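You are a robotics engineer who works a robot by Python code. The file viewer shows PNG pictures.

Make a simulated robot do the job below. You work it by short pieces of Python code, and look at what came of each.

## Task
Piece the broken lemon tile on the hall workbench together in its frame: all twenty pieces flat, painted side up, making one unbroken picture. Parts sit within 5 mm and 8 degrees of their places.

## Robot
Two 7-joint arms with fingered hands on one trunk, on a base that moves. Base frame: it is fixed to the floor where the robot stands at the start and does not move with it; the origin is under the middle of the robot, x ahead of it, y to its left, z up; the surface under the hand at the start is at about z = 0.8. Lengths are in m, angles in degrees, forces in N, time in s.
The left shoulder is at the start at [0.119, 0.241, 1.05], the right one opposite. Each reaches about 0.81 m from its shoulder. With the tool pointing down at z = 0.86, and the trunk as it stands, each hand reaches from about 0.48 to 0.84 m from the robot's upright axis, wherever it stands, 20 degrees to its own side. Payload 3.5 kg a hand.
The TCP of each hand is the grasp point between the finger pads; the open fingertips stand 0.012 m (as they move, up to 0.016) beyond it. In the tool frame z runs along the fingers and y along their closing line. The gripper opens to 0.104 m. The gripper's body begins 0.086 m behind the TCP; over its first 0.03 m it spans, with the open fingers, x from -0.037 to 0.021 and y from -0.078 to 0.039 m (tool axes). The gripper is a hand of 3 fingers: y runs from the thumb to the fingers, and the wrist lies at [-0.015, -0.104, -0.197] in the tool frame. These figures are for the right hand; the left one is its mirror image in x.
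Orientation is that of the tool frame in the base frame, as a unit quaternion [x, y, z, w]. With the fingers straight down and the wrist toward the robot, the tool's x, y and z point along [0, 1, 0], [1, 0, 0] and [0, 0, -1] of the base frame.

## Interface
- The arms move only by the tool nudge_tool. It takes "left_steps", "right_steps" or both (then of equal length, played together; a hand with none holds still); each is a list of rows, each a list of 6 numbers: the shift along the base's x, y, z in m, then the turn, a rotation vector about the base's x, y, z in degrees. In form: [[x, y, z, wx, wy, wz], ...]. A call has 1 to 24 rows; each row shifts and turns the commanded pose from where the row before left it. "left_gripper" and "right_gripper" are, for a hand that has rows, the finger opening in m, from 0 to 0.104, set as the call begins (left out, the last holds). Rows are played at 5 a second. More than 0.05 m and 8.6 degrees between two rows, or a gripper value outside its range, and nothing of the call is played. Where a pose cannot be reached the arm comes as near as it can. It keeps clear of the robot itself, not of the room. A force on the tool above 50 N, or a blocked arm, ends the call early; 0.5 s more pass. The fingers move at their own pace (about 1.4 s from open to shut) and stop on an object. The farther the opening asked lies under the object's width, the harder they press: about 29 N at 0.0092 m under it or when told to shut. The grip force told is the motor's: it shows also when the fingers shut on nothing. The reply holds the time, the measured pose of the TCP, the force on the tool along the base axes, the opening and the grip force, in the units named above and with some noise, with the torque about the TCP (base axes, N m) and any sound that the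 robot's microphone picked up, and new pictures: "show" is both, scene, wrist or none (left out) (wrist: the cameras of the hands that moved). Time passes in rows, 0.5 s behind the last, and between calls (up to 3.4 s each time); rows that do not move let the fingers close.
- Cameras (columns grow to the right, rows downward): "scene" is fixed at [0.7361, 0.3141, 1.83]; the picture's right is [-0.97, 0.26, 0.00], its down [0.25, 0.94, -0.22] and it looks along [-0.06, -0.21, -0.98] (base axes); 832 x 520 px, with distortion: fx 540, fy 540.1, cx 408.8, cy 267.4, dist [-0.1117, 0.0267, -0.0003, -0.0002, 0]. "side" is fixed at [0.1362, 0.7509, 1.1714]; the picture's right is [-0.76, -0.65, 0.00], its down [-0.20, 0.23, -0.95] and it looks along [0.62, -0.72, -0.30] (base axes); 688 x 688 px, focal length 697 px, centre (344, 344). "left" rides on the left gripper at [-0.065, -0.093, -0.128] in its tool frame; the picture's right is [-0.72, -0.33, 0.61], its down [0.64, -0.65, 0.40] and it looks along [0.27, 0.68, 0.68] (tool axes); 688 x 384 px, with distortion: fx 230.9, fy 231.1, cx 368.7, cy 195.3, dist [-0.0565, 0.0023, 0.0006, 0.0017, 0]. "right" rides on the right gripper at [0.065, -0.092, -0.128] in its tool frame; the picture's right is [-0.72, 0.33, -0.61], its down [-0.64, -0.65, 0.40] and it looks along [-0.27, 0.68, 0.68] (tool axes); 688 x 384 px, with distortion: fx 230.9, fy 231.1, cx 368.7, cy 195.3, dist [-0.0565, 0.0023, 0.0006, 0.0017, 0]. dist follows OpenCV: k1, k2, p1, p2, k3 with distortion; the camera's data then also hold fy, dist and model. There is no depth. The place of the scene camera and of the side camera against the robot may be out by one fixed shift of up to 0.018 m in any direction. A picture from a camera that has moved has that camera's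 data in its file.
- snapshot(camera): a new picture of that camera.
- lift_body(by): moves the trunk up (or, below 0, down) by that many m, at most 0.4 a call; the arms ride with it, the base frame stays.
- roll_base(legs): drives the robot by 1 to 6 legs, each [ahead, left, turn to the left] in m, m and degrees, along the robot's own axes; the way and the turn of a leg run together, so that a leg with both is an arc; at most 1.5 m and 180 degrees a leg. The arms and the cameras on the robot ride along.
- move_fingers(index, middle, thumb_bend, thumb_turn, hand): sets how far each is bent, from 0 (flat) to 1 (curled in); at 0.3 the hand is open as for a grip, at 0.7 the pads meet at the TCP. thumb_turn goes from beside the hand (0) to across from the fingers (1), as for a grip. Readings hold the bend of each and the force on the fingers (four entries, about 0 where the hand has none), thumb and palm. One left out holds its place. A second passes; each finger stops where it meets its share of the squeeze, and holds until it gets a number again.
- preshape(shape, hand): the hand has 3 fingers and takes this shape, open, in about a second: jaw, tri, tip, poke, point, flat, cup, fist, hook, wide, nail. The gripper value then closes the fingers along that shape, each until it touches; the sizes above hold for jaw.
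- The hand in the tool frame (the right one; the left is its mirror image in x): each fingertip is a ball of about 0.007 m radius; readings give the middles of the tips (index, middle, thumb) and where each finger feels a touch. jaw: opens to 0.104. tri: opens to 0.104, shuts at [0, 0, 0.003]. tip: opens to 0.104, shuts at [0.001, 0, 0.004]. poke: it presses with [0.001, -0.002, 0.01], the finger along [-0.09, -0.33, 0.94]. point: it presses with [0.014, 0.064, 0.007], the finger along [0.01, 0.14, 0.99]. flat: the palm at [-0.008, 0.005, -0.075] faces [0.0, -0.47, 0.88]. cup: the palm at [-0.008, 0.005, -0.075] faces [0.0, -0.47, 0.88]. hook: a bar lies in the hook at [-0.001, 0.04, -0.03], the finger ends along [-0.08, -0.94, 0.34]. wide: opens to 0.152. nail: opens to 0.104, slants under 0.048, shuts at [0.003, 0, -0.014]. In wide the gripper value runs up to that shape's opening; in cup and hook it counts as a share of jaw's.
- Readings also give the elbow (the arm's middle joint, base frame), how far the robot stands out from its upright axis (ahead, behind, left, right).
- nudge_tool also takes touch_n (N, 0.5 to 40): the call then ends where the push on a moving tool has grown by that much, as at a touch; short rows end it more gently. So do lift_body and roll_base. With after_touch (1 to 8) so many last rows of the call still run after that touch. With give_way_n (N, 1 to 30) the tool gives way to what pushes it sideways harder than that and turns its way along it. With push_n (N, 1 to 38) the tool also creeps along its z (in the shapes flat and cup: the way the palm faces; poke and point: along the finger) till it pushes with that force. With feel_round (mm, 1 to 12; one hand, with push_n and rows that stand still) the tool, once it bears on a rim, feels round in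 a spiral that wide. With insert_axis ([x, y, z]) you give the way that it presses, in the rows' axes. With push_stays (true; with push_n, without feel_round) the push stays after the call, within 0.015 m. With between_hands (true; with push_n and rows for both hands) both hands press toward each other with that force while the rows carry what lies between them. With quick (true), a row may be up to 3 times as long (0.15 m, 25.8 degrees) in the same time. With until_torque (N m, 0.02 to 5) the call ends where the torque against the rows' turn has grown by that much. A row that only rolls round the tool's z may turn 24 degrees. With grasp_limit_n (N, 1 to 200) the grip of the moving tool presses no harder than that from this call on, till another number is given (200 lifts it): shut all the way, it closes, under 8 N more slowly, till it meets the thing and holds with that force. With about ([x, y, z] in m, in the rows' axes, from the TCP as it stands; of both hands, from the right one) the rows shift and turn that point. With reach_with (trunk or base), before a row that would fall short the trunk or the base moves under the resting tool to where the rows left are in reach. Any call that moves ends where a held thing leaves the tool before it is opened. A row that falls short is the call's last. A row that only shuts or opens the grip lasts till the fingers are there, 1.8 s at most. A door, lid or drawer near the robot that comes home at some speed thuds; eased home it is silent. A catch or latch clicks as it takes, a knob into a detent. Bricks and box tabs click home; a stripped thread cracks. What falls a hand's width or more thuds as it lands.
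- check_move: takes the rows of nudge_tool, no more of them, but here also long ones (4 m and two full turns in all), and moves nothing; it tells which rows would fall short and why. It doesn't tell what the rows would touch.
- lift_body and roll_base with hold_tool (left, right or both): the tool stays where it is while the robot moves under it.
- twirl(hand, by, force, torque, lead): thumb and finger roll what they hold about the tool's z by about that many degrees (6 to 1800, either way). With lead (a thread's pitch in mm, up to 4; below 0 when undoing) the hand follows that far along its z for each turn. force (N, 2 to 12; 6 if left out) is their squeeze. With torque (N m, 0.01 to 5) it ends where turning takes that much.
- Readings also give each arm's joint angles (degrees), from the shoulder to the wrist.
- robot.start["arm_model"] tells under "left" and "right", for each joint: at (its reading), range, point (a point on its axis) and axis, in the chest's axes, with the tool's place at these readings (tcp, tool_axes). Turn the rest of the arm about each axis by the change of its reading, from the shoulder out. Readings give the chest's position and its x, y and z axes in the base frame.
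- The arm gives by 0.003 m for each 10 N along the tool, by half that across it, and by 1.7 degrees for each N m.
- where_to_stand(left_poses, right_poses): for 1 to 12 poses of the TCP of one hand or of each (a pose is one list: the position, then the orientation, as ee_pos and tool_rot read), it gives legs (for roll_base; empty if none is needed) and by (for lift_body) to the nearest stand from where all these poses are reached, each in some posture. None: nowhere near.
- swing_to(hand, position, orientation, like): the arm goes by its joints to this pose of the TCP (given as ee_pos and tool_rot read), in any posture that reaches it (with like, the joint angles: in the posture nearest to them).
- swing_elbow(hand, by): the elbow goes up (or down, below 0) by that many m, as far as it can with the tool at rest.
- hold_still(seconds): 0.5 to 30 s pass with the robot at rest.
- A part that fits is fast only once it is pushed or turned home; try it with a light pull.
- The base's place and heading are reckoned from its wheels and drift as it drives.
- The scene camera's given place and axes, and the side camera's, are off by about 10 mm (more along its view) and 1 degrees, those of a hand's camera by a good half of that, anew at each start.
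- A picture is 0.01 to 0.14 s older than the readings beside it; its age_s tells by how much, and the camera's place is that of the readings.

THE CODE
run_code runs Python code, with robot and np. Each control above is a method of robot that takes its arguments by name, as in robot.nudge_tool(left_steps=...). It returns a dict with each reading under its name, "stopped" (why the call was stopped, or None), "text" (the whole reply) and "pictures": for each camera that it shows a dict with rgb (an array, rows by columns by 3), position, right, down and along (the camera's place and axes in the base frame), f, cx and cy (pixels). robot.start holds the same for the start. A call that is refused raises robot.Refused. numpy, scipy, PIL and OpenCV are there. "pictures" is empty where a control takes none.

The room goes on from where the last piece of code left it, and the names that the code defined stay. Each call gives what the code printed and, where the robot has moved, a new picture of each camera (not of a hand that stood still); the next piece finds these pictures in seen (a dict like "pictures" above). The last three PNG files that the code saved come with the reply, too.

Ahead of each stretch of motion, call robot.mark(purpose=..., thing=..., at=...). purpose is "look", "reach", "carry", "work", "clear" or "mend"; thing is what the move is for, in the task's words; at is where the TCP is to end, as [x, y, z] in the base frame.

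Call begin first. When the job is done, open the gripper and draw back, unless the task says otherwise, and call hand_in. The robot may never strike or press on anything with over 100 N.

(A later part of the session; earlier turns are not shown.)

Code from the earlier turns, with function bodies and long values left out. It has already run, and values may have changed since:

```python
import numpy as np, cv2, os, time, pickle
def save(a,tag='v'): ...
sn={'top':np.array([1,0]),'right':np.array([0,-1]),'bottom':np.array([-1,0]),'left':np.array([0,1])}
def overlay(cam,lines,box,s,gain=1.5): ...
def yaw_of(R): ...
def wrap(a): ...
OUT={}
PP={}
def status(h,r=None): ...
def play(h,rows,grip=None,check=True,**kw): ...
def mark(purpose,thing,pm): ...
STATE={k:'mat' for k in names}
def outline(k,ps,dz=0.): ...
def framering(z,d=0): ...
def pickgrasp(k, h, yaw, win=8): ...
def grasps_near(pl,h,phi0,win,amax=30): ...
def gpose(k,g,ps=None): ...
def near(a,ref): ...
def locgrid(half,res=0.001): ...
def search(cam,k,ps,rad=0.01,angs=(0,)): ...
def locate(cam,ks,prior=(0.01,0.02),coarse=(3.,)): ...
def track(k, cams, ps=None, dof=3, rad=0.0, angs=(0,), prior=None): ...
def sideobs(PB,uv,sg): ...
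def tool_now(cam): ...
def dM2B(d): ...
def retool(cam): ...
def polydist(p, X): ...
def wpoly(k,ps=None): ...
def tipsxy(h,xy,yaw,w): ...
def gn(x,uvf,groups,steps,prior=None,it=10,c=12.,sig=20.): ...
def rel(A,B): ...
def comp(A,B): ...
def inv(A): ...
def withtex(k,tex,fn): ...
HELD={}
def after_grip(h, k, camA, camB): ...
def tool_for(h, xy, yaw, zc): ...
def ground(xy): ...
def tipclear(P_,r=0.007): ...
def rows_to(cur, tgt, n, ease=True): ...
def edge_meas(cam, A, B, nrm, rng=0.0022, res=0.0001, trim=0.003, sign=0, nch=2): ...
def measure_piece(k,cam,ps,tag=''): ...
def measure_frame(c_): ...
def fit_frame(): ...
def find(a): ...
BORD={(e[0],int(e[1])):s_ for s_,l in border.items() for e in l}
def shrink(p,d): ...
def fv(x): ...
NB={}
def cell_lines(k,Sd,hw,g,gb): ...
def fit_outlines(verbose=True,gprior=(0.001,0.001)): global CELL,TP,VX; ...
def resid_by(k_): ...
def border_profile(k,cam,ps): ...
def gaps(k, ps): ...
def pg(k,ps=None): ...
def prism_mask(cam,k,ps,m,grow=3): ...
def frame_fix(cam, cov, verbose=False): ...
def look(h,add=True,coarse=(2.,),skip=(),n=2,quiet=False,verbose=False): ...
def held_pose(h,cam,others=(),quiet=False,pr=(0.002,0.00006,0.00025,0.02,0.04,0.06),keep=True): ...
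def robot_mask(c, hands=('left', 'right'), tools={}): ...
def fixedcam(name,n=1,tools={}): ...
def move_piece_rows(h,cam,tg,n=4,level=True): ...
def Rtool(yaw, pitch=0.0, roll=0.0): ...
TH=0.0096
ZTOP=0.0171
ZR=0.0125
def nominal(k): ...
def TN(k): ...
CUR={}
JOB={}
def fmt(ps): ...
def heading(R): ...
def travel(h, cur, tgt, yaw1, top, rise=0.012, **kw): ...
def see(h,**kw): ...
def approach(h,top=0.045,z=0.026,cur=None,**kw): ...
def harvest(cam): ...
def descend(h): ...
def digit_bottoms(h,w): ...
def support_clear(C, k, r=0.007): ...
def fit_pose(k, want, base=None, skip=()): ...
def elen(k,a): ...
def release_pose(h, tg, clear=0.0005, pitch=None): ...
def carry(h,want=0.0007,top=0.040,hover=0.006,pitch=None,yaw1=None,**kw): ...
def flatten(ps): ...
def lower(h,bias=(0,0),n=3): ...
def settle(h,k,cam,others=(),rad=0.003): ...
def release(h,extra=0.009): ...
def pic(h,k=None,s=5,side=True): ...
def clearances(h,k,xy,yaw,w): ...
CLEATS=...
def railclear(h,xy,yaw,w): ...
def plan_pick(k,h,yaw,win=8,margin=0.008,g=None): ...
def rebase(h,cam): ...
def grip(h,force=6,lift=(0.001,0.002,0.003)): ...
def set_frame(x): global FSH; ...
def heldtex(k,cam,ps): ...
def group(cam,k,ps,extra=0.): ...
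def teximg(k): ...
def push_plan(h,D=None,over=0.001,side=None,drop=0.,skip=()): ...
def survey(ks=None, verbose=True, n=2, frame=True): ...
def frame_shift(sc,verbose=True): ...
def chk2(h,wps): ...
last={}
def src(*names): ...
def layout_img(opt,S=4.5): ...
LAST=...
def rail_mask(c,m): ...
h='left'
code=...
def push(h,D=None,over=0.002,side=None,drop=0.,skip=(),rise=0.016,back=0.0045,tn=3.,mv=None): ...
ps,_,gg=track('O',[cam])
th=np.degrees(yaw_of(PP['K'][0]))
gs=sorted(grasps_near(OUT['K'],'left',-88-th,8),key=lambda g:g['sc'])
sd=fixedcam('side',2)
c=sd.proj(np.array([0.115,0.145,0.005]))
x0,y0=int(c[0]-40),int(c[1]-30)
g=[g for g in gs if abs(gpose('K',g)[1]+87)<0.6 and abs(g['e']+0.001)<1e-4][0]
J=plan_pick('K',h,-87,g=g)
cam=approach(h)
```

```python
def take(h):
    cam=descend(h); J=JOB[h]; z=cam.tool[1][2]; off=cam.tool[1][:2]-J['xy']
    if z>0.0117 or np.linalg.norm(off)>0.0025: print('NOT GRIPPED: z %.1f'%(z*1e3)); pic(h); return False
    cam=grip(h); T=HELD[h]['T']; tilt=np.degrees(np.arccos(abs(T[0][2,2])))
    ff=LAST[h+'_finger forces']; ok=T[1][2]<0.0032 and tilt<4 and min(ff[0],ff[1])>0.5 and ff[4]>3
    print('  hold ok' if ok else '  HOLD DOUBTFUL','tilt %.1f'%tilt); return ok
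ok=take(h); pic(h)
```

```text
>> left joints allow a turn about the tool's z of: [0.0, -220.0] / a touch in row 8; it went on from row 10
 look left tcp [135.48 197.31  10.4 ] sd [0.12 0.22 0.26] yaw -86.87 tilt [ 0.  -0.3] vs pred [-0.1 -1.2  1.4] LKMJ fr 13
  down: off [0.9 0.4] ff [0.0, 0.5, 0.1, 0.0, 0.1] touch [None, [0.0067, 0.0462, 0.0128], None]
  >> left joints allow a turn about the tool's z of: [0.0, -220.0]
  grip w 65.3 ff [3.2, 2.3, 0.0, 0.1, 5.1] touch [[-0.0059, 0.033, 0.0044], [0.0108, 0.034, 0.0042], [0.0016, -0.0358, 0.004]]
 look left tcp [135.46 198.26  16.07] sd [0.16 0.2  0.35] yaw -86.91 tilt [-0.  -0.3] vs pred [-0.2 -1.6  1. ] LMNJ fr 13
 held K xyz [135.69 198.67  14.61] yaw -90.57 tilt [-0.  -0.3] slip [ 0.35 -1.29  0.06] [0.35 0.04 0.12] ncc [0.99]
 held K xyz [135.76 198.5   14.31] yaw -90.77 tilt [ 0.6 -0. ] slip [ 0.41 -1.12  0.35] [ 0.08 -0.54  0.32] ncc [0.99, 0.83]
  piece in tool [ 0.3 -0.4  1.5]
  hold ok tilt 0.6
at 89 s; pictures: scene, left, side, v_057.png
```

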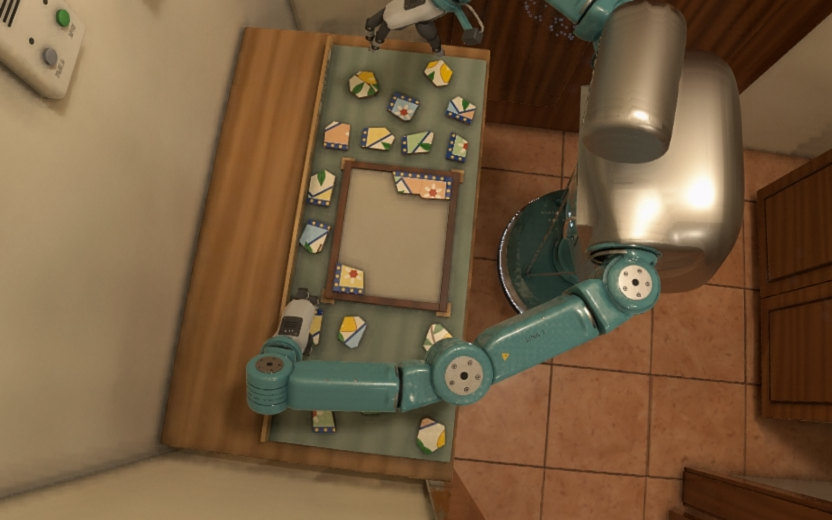

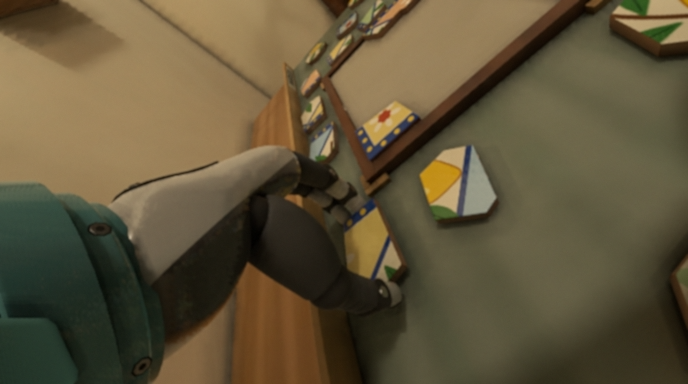

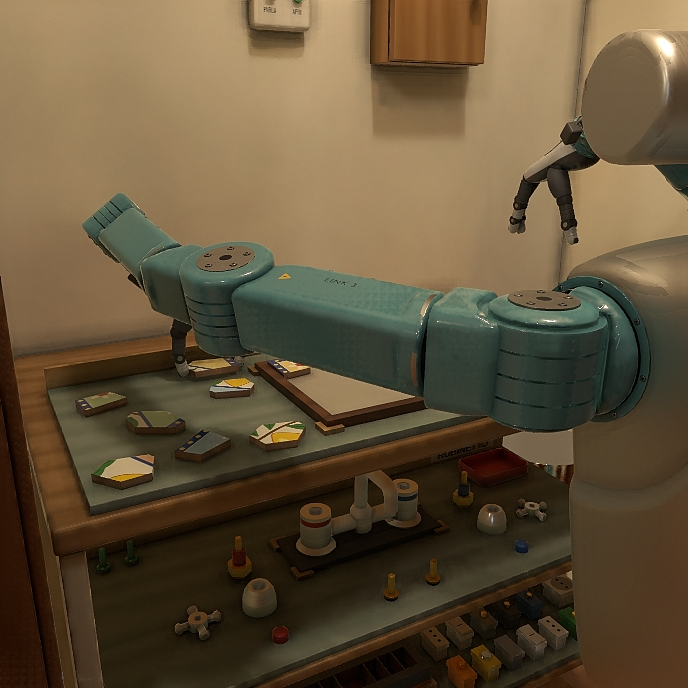

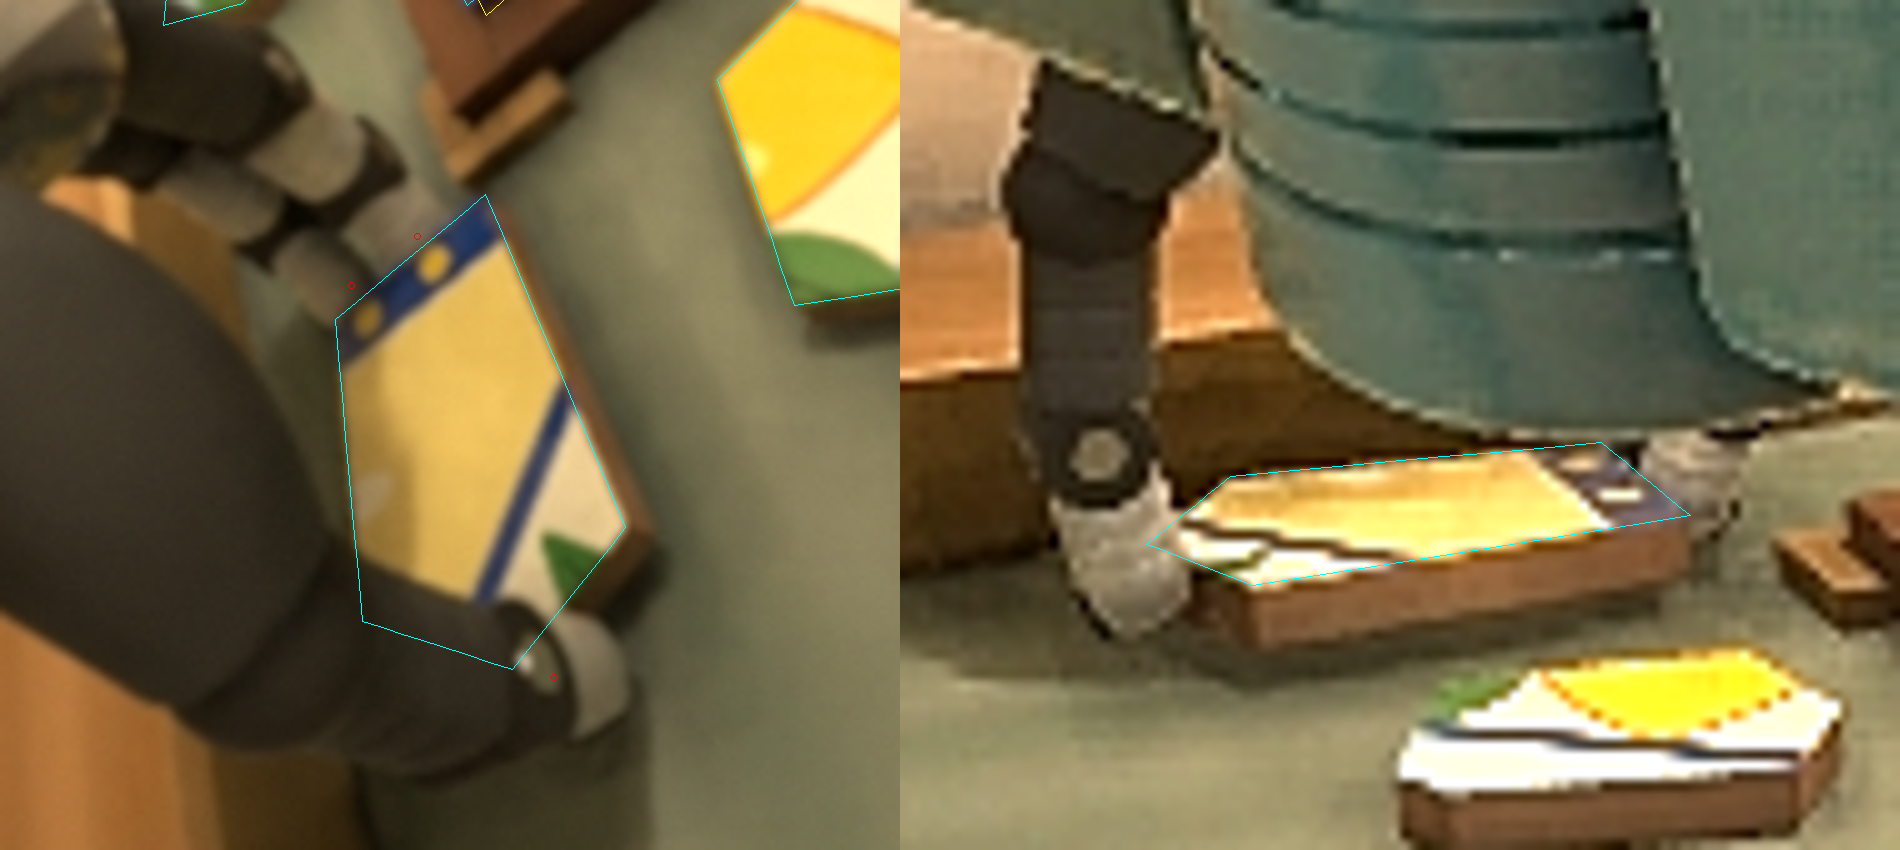

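```python
def mingap(h):
    k=JOB[h]['k']; G=gaps(k,flatten(PP[k])); return min(v.min() for v in G.values())
def put(h,want=0.0012,safe=0.0004,**kw):
    cam=carry(h,want=want,**kw)
    if cam is None or h not in HELD: return False
    T,T0=HELD[h]['T'],HELD[h]['T0']
    if np.linalg.norm(T[1]-T0[1])>0.002 or cam.sd.max()>0.0006: print('CHECK slip/sd'); return False
    cam=lower(h)
    if mingap(h)>safe and not LAST['stopped']: release(h); return True
    print('NOT RELEASED'); return False
ok=put(h); pic(h); status(h)
if ok: push_plan(h,over=0.002)
```

```text
gaps K {'M': [1.2, 1.2], 'top': [1.2, 1.2]}
  release at xyz [66.12 55.73 23.12] yaw -0.91 tilt [0. 0.] pitch 0.0 digit clearance [0.5 0.5 4.6] end yaw 3
  >> left joints allow a turn about the tool's z of: [200.0, -140.0]
  w 65.0 ff [3.2, 2.1, 0.1, 0.0, 5.1] touch [[-0.0053, 0.0337, 0.0051], [0.0113, 0.0336, 0.0042], [0.0002, -0.0355, 0.0033]]
 look left tcp [64.87 55.08 31.53] sd [0.13 0.16 0.12] yaw 2.49 tilt [0.6 0.2] vs pred [-1.5 -1.2  1. ] JIL fr 12
 held K xyz [64.45 55.72 29.85] yaw -0.99 tilt [ 0.3 -0.9] slip [ 0.39 -0.02  0.22] [ 0.19  0.62 -0.17] ncc [0.94]
  gaps K {'M': [1.45, 1.53], 'top': [2.88, 2.92]}
  >> left joints allow a turn about the tool's z of: [200.0, -140.0]
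  lower [ 1.6 -0.6 -7. ] [-0.9  0.1  0.1] F [-0.1, 1.0, 0.6] ff [3.2, 2.4, 0.0, 0.1, 5.1]
 look left tcp [67.47 54.7  24.73] sd [0.12 0.16 0.12] yaw 2.98 tilt [ 0.6 -0.6] vs pred [-0.9 -0.4  0.7] JIL fr 12
 held K xyz [67.05 55.32 23.04] yaw -0.62 tilt [ 0.2 -0.1] slip [ 0.4  -0.02  0.22] [ 0.19  0.62 -0.06] ncc [0.95]
  gaps K {'M': [1.54, 1.27], 'top': [0.37, 0.18]}
  tool err [ 0.94 -0.42  0.18]
NOT RELEASED
 left t92.6 pM [68.8 54.6 24.1] yaw 3.2 F [-0.1, 1.0, 0.6] w 0.0650 grip 6.2 ff [3.2, 2.4, 0.0, 0.1, 5.1] q [118, 51, -86, 117, 62, -81, 70] elb [-0.18  0.31  0.19]
at 93 s; pictures: scene, left, side, v_058.png
```

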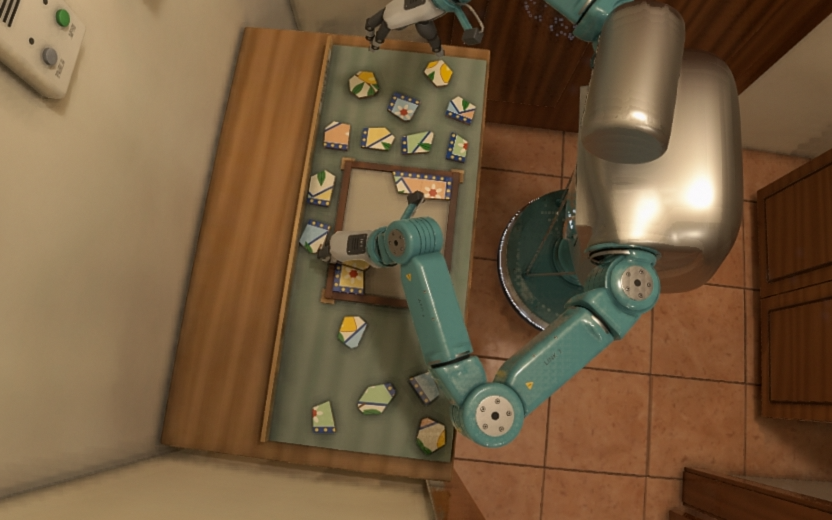

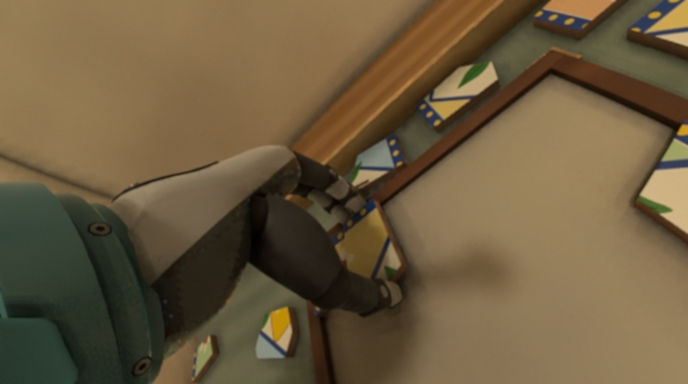

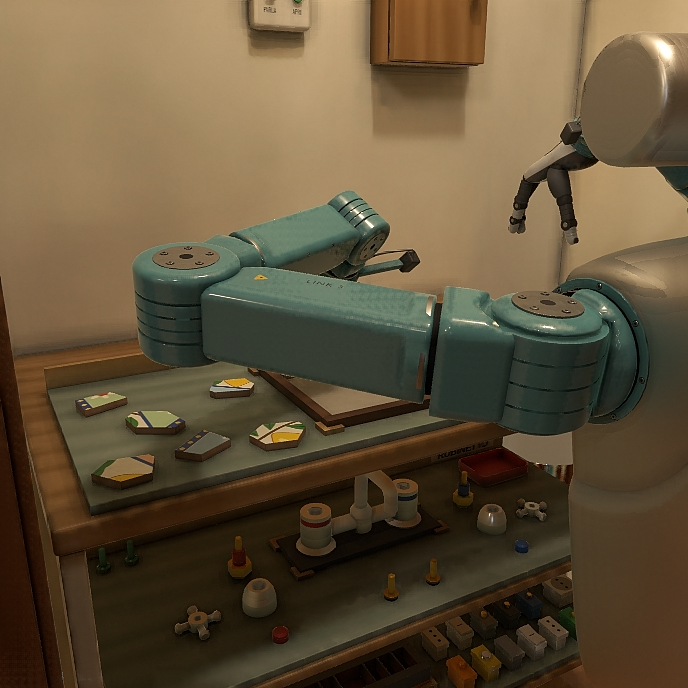

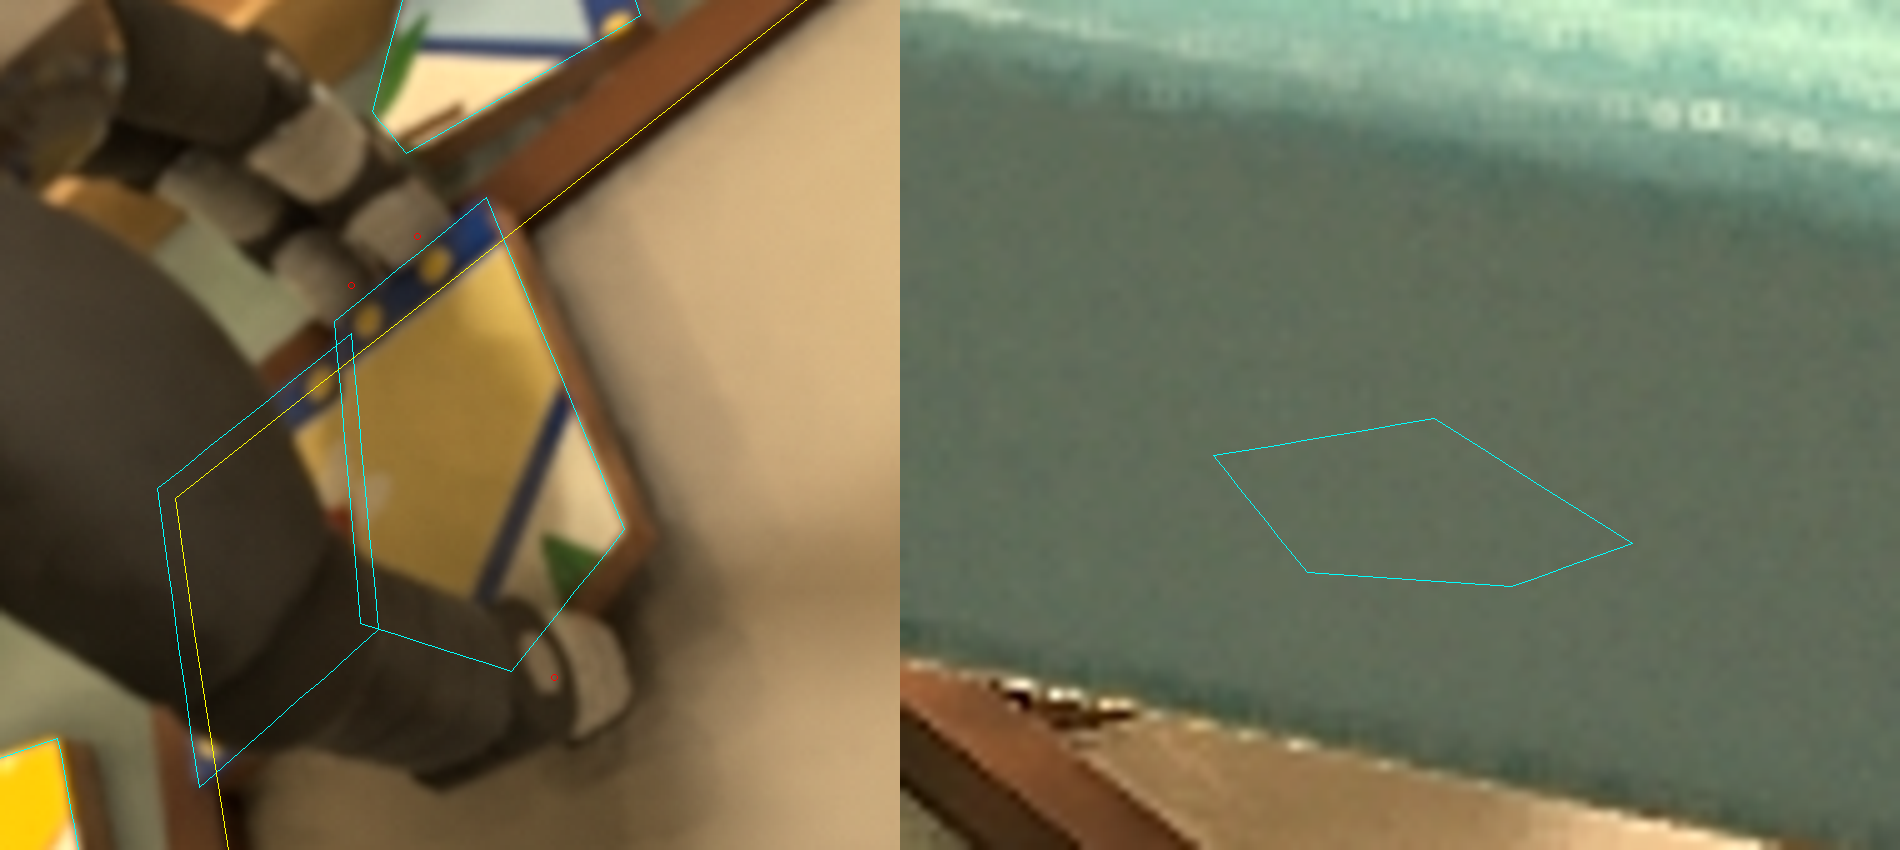

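```python
JOB[h]['want']={'top':0.0015,'*':0.0011}
cam=lower(h)
if mingap(h)>0.0004:
    release(h); push_plan(h,over=0.002); pic(h,side=False)
```

```text
>> left joints allow a turn about the tool's z of: [200.0, -140.0]
  lower [-0.9  1.  -0.2] [-0.1 -0.2 -0.3] F [0.0, 0.7, -1.4] ff [3.8, 2.3, 0.0, 0.0, 5.5]
 look left tcp [65.63 55.78 24.57] sd [0.11 0.14 0.1 ] yaw 2.40 tilt [ 0.7 -0.6] vs pred [-0.9 -0.7  0.7] JIL fr 11
 held K xyz [65.19 56.64 22.84] yaw -1.61 tilt [-0.1 -0.9] slip [ 0.64 -0.02  0.26] [-0.07  1.45  0.36] ncc [0.95]
  gaps K {'M': [0.14, 0.79], 'top': [1.94, 2.37]}
  tool err [-0.61  0.5   0.02]
at 93 s; pictures: scene, side
```

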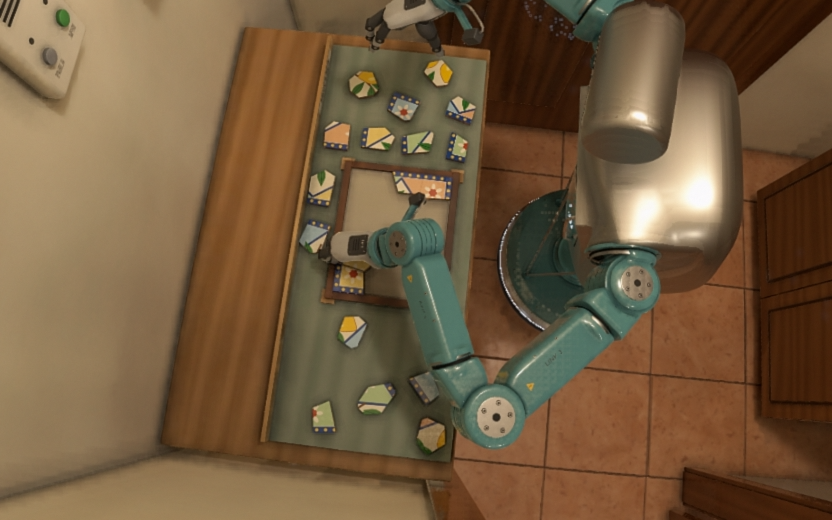

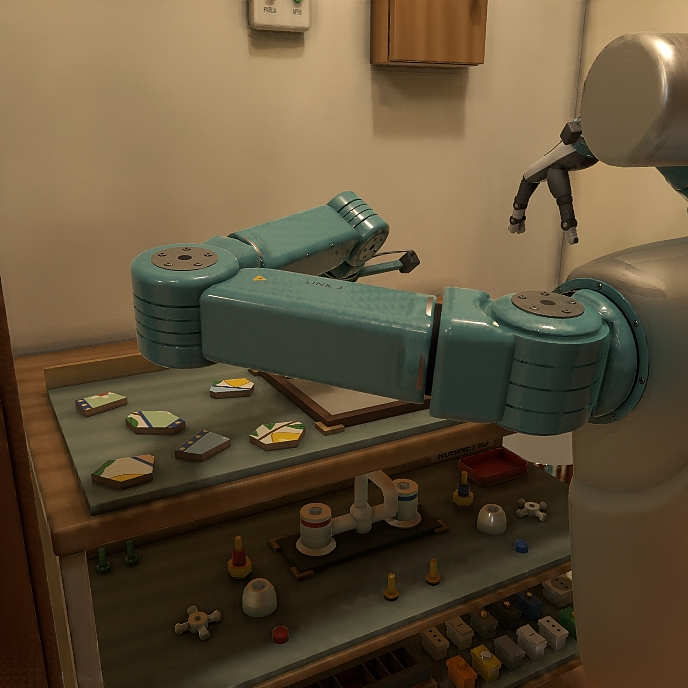

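```python
code='''
def mingap(h,verbose=False):
    # least gap over the edges that could still land on something
    k=JOB[h]['k']; G=gaps(k,flatten(PP[k])); B=outline(k,PP[k],-TH); out={}
    for i in range(len(OUT[k])):
        a=BORD.get((k,i)) or NB[(k,i)]
        if a in G:
            top=ZR if a in sn else ZTOP; zs=B[[i,i+1],2]
            out[a]=0.009 if zs.max()<top-0.0008 else G[a].min()
    if verbose: print('  open edges',{a:round(v*1e3,2) for a,v in out.items()})
    return min(out.values())
'''
open('lib21.py','a').write(code); exec(code)
print(mingap(h,True)); release(h); push_plan(h,over=0.002); pic(h,side=False)
```

```text
open edges {'M': 9.0, 'top': np.float64(1.94)}
0.001939280681856767
  >> left joints allow a turn about the tool's z of: [200.0, -140.0]
 look left tcp [65.75 55.55 24.77] sd [0.11 0.14 0.1 ] yaw 2.44 tilt [ 0.7 -0.6] vs pred [-0.9 -0.7  0.7] JIL fr 11
  lies K xyz [65.03 56.87 17.1 ] yaw -2.78 tilt [0. 0.] ncc [0.88] | free xyz [64.94 56.82 17.14] yaw -2.93 tilt [-0.2  0.7] [0.88]
  gaps K {'M': [-0.44, 1.31], 'top': [1.8, 2.98]}
  drift [-0.17  0.16  0.  ] ff [0.1, 0.1, 0.0, 0.0, 0.0]
  push with thumb gap to it [4.6] tip z [21.  21.  21.7] need [ 2.29 -0.16] move [ 4.3 -0.8]
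at 94 s; pictures: scene, left, side, v_059.png
```

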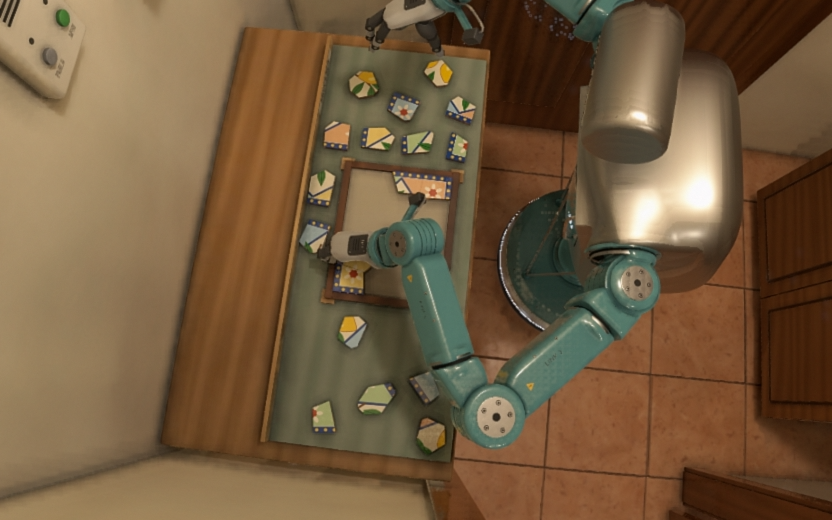

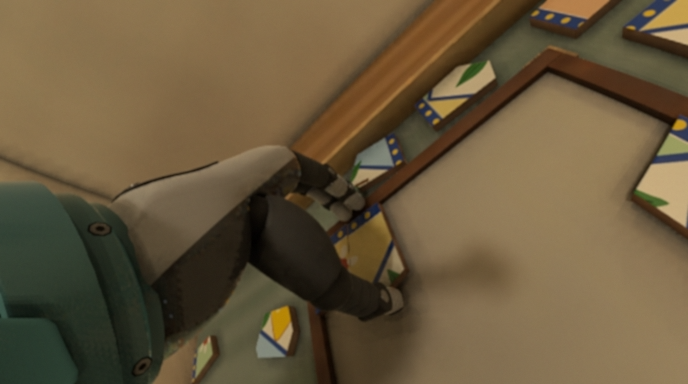

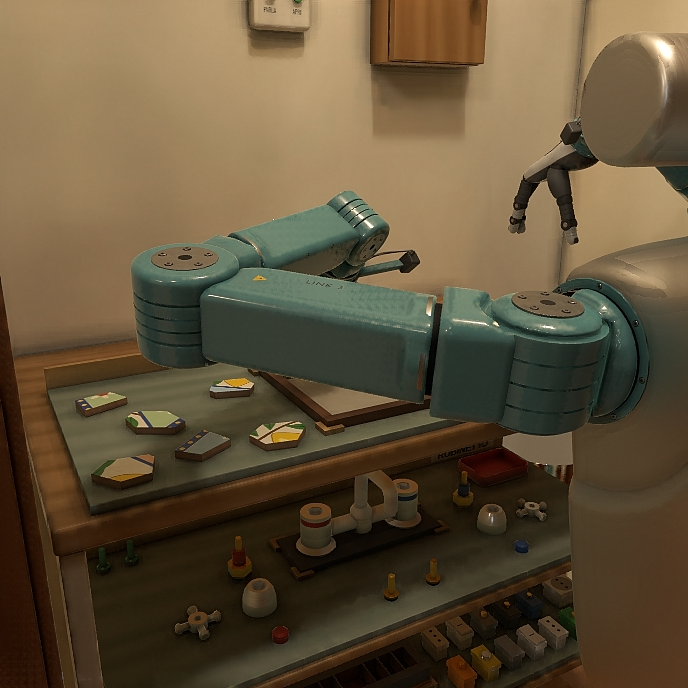

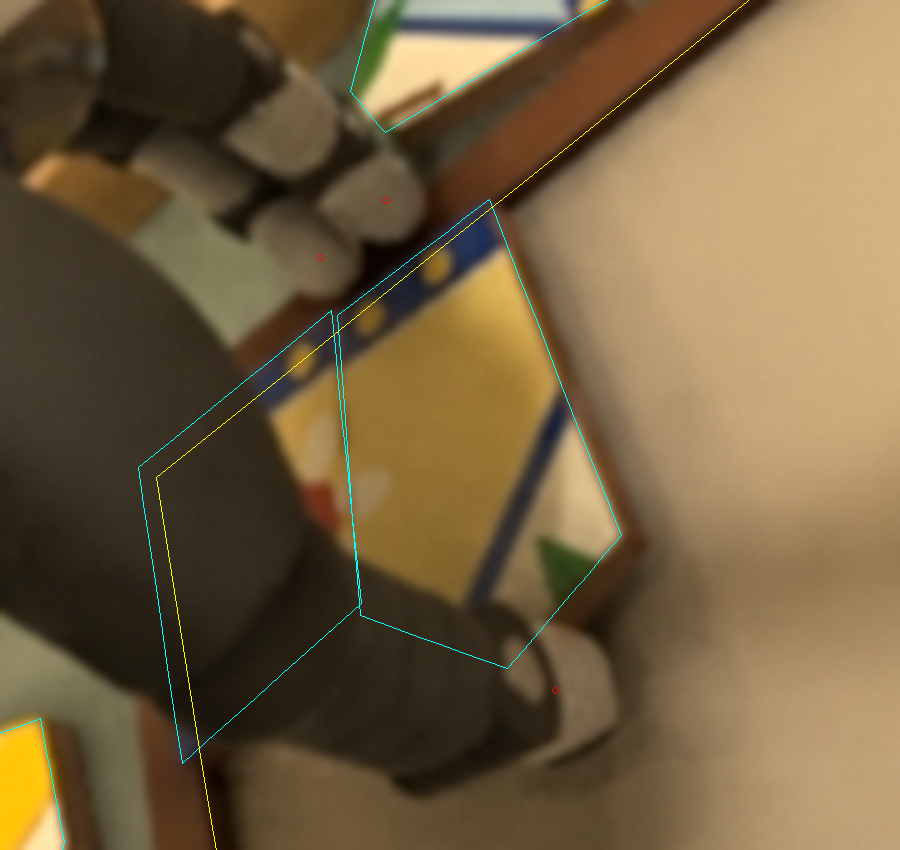

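```python
cam=push(h,over=0.002,tn=3.5,mv=(0.0043,0.0)); STATE['K']='set'; status(h); pic(h,side=False)
for k,y in (('I',-86),('I',80),('J',78)):
    J=plan_pick(k,h,y); y1=J['yaw']+np.degrees(wrap(yaw_of(nominal(k)[0])-yaw_of(PP[k][0])))
    print(y1,chk2(h,[(np.r_[CUR[h].tool[1][:2],0.045],2.4),(np.r_[J['xy'],0.045],J['yaw']),(np.r_[J['xy'],0.01],J['yaw']),(np.r_[J['xy'],0.04],J['yaw']),(np.r_[nominal(k)[1][:2],0.04],y1),(np.r_[nominal(k)[1][:2],0.02],y1)])['text'].split('\n')[0])
```

```text
push with thumb gap to it [4.6] tip z [21.  21.  21.7] need [ 2.29 -0.16] move [ 4.3 -0.8]
  >> left joints allow a turn about the tool's z of: [190.0, -140.0]
 look left tcp [70.07 55.41 41.36] sd [0.13 0.13 0.11] yaw 2.46 tilt [ 0.8 -0.6] vs pred [-0.7 -1.5  0.6] JILE fr 12
  lies K xyz [67.07 56.6  17.1 ] yaw -2.22 tilt [0. 0.] ncc [0.89] | free xyz [67.01 56.57 17.12] yaw -2.33 tilt [-0.1  0.5] [0.89]
  gaps K {'M': [-0.36, 0.87], 'top': [-0.09, 0.73]}
  ff [0.0, 0.0, 0.0, 0.0, 0.1]
 left t97.1 pM [70.9 55.4 41.2] yaw 2.6 F [0.7, 0.2, 0.2] w 0.0730 grip 0.2 ff [0.0, 0.0, 0.0, 0.0, 0.1] q [120, 51, -86, 116, 64, -81, 68] elb [-0.18  0.31  0.2 ]
pick I left xy [148.4 -77.3] yaw -86.0 w 69.9 sc 25 ang (-31, 31, 8) e -7 mg 6 dy 0.1 clear own [2.9 2.8 4. ] others [15.7 30.7 14.7] rail 6
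-172.22447349401727 left hand would fall short: row 5 (row 5: joint 5, 6 at its end (1 is at the shoulder); short by 0.038 m and 27.0 degrees; another posture of the arm reaches the last pose; with reach_with the robot looks for a place from which the rows are in reach)
pick I left xy [151.2 -78. ] yaw 82.0 w 69.9 sc 30 ang (4, 4, 19) e 4 mg 6 dy -1.3 clear own [2.8 4.  3.8] others [ 9.9 10.8 14.4] rail 9
-4.224473494017275 every row is in reach
pick J left xy [152.   23.2] yaw 78.0 w 59.2 sc 19 ang (-25, 25, -1) e 2 mg 6 dy 0.4 clear own [3.2 2.9 4. ] others [43.5 26.9 15. ] rail 4
-90.88673652632392 every row is in reach
at 97 s; pictures: scene, left, side, v_060.png
```

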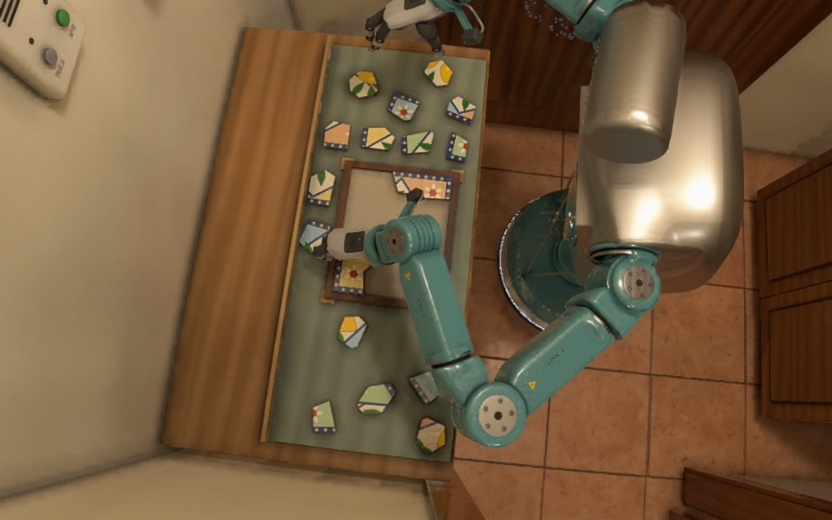

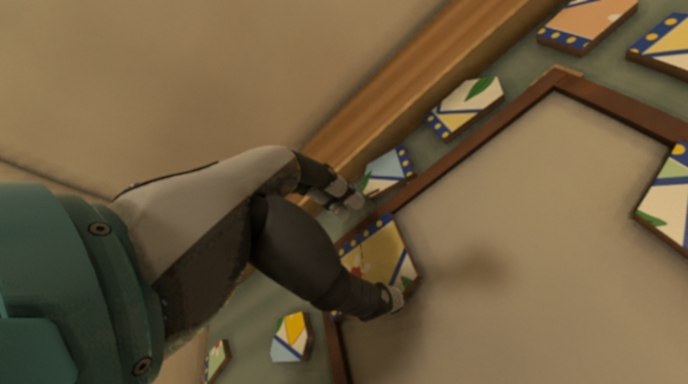

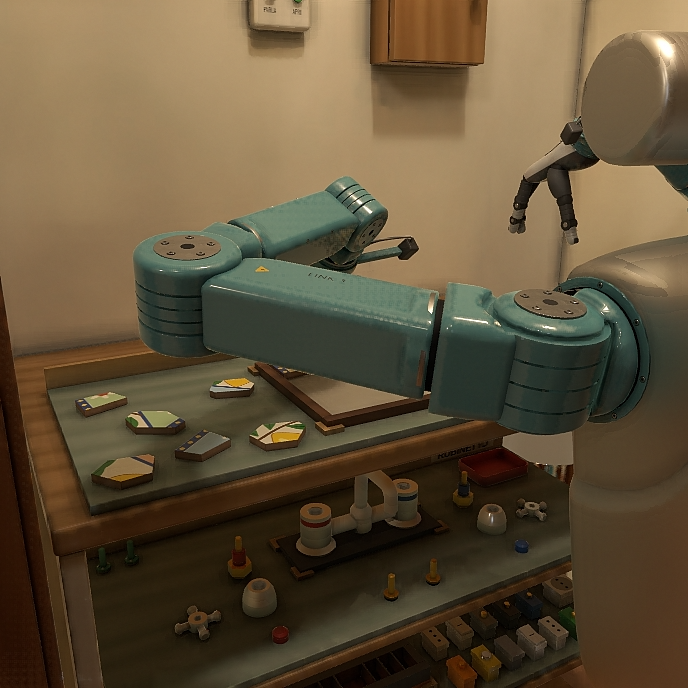

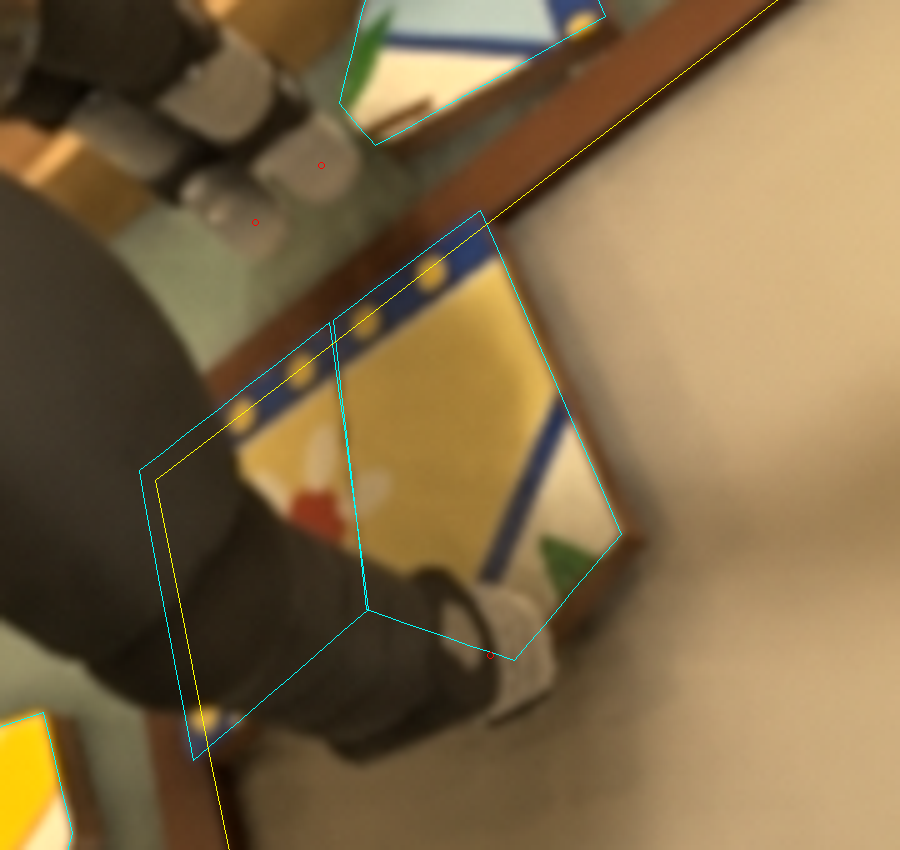

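```python
J=plan_pick('I',h,82,4); cam=approach(h); status(h); sc=survey(frame=False); pg('K'); pic(h)
```

```text
pick I left xy [151.2 -78. ] yaw 82.0 w 69.9 sc 30 ang (4, 4, 19) e 4 mg 6 dy -1.3 clear own [2.8 4.  3.8] others [ 9.9 10.8 14.4] rail 9
  >> left joints allow a turn about the tool's z of: [180.0, 0.0]
 look left tcp [148.9  -78.95  24.42] sd [0.28 0.56 0.69] yaw 82.20 tilt [-0.2  0.1] vs pred [-2.2 -1.2 -0.3] I fr 0
  piece off by [0.03 0.02 0.  ] [0.92] hand off by [-2.3 -1. ]
 left t99.9 pM [150.3 -79.   25.6] yaw 82.2 F [-0.4, 0.3, -0.4] w 0.0775 grip 0.1 ff [0.0, 0.0, 0.0, 0.0, 0.0] q [119, -14, -95, 27, 67, -113, 116] elb [-0.1  -0.02  0.2 ]
 survey K(-0.06 0.00 0.09|0.98) M(-0.03 0.13 -0.09|0.98)
  gaps K {'M': [-0.16, 0.89], 'top': [-0.01, 0.76]}
at 100 s; pictures: scene, left, side, v_061.png
```

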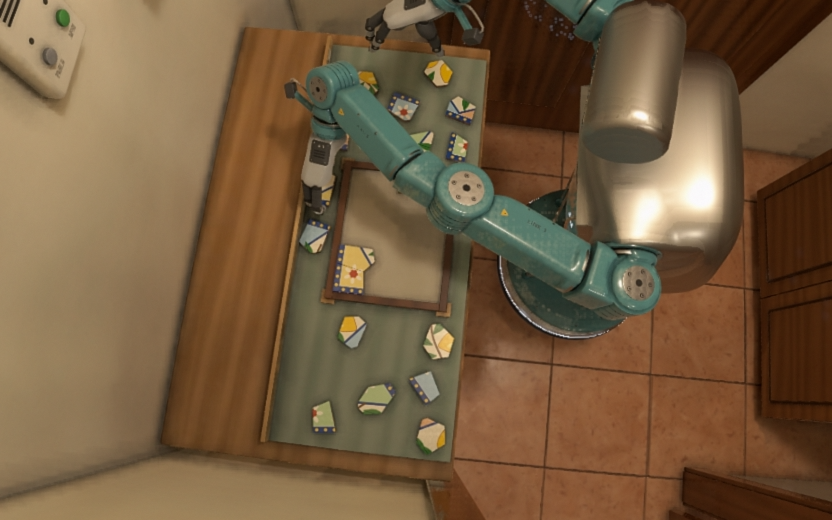

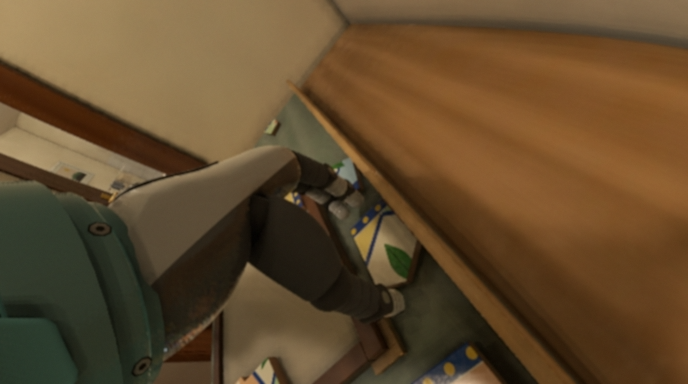

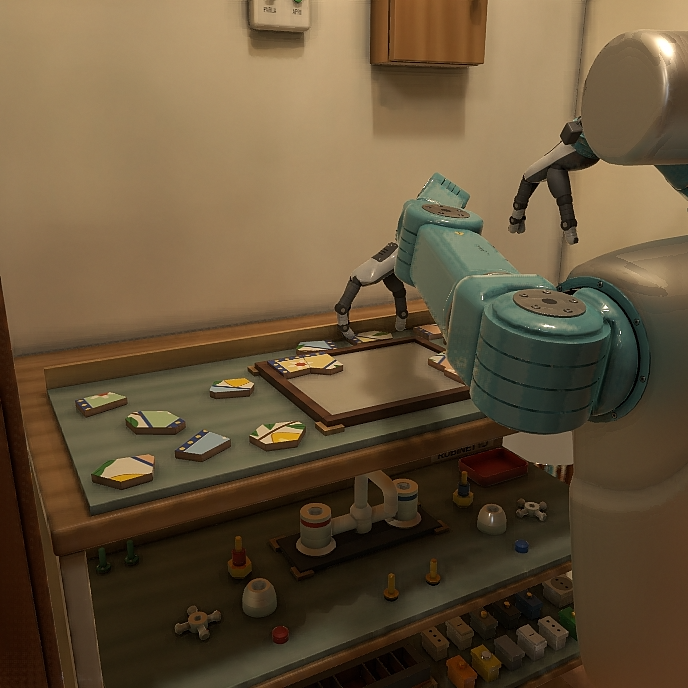

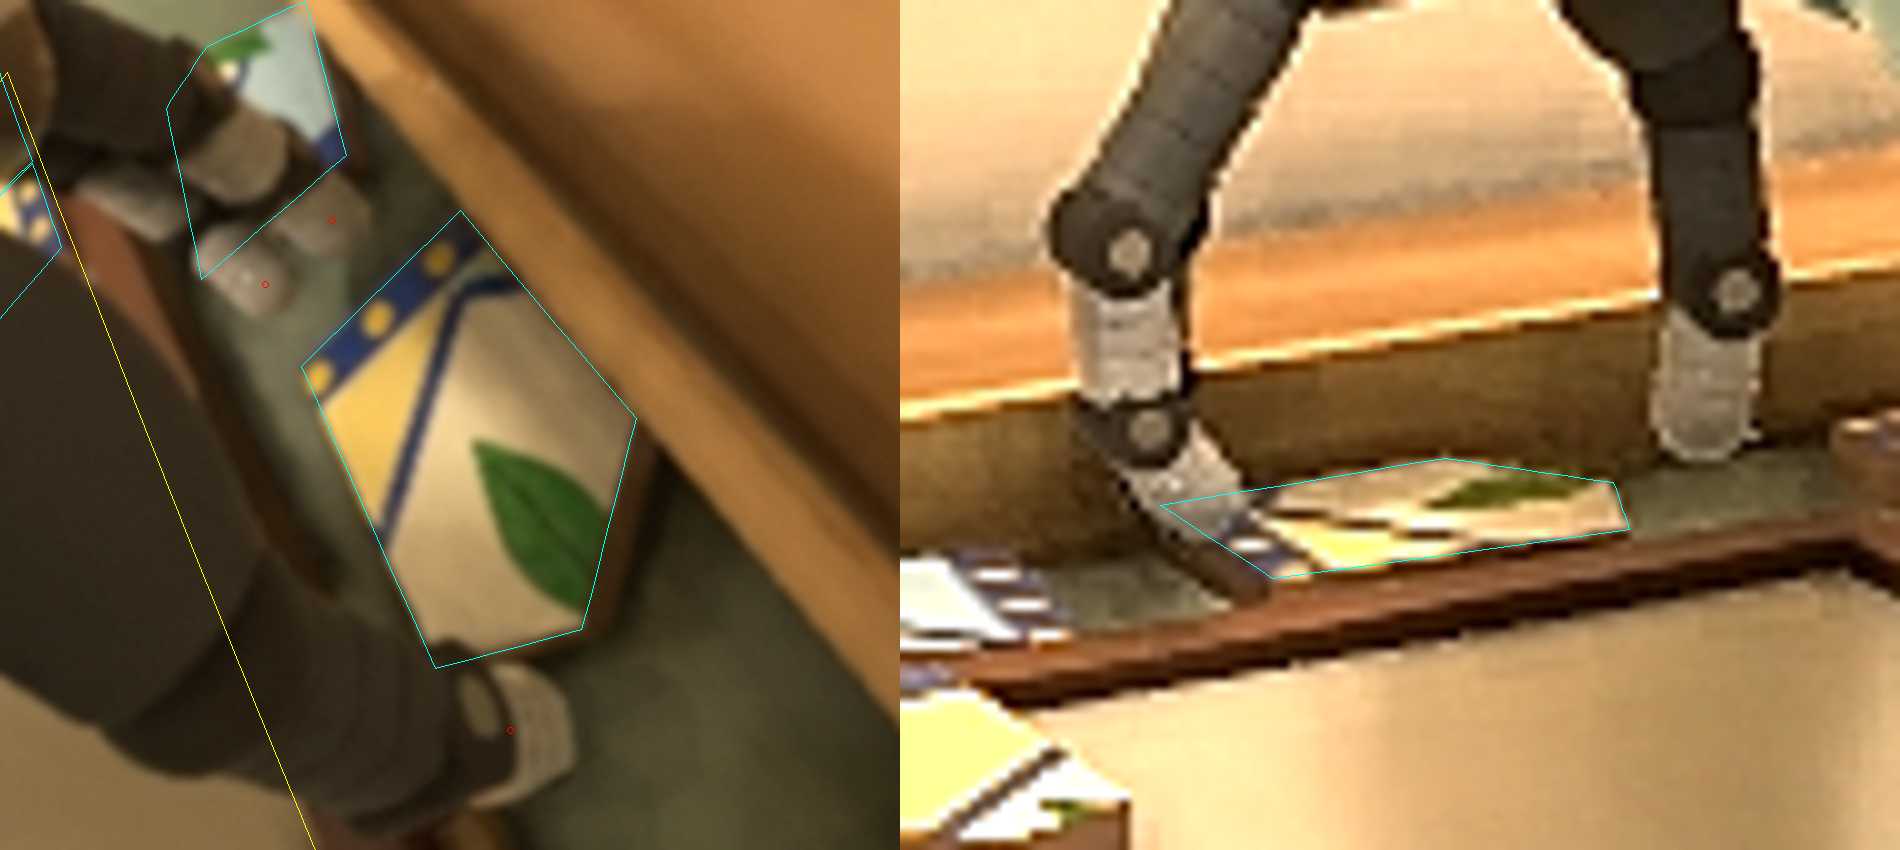

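```python
ok=take(h); pic(h)
```

```text
>> left joints allow a turn about the tool's z of: [180.0, 0.0] / a touch in row 9; it went on from row 10
 look left tcp [152.38 -77.23   9.74] sd [0.31 0.68 0.75] yaw 81.72 tilt [0.4 0.2] vs pred [-1.6 -1.4 -0.6] I fr 0
  down: off [1.1 0.8] ff [0.1, 2.0, 0.1, 0.1, 0.1] touch [None, [0.0106, 0.0472, 0.0124], None]
  >> left joints allow a turn about the tool's z of: [180.0, 0.0]
  grip w 64.9 ff [3.4, 2.5, 0.0, 0.1, 5.5] touch [[-0.006, 0.0355, 0.0032], [0.01, 0.0339, 0.0027], [-0.0019, -0.0347, 0.003]]
 look left tcp [154.89 -76.76  14.83] sd [1.25 1.23 1.22] yaw 81.64 tilt [0.4 0.1] vs pred [0. 0. 0.]  fr 0
 held I xyz [158.08 -76.72  14.09] yaw 86.88 tilt [ 1.4 -0.2] slip [-0.62  0.02 -0.01] [-0.08  1.35 -0.72] ncc [0.99]
  piece in tool [-3.1  0.5  0.8]
  hold ok tilt 1.7
at 105 s; pictures: scene, left, side, v_062.png
```

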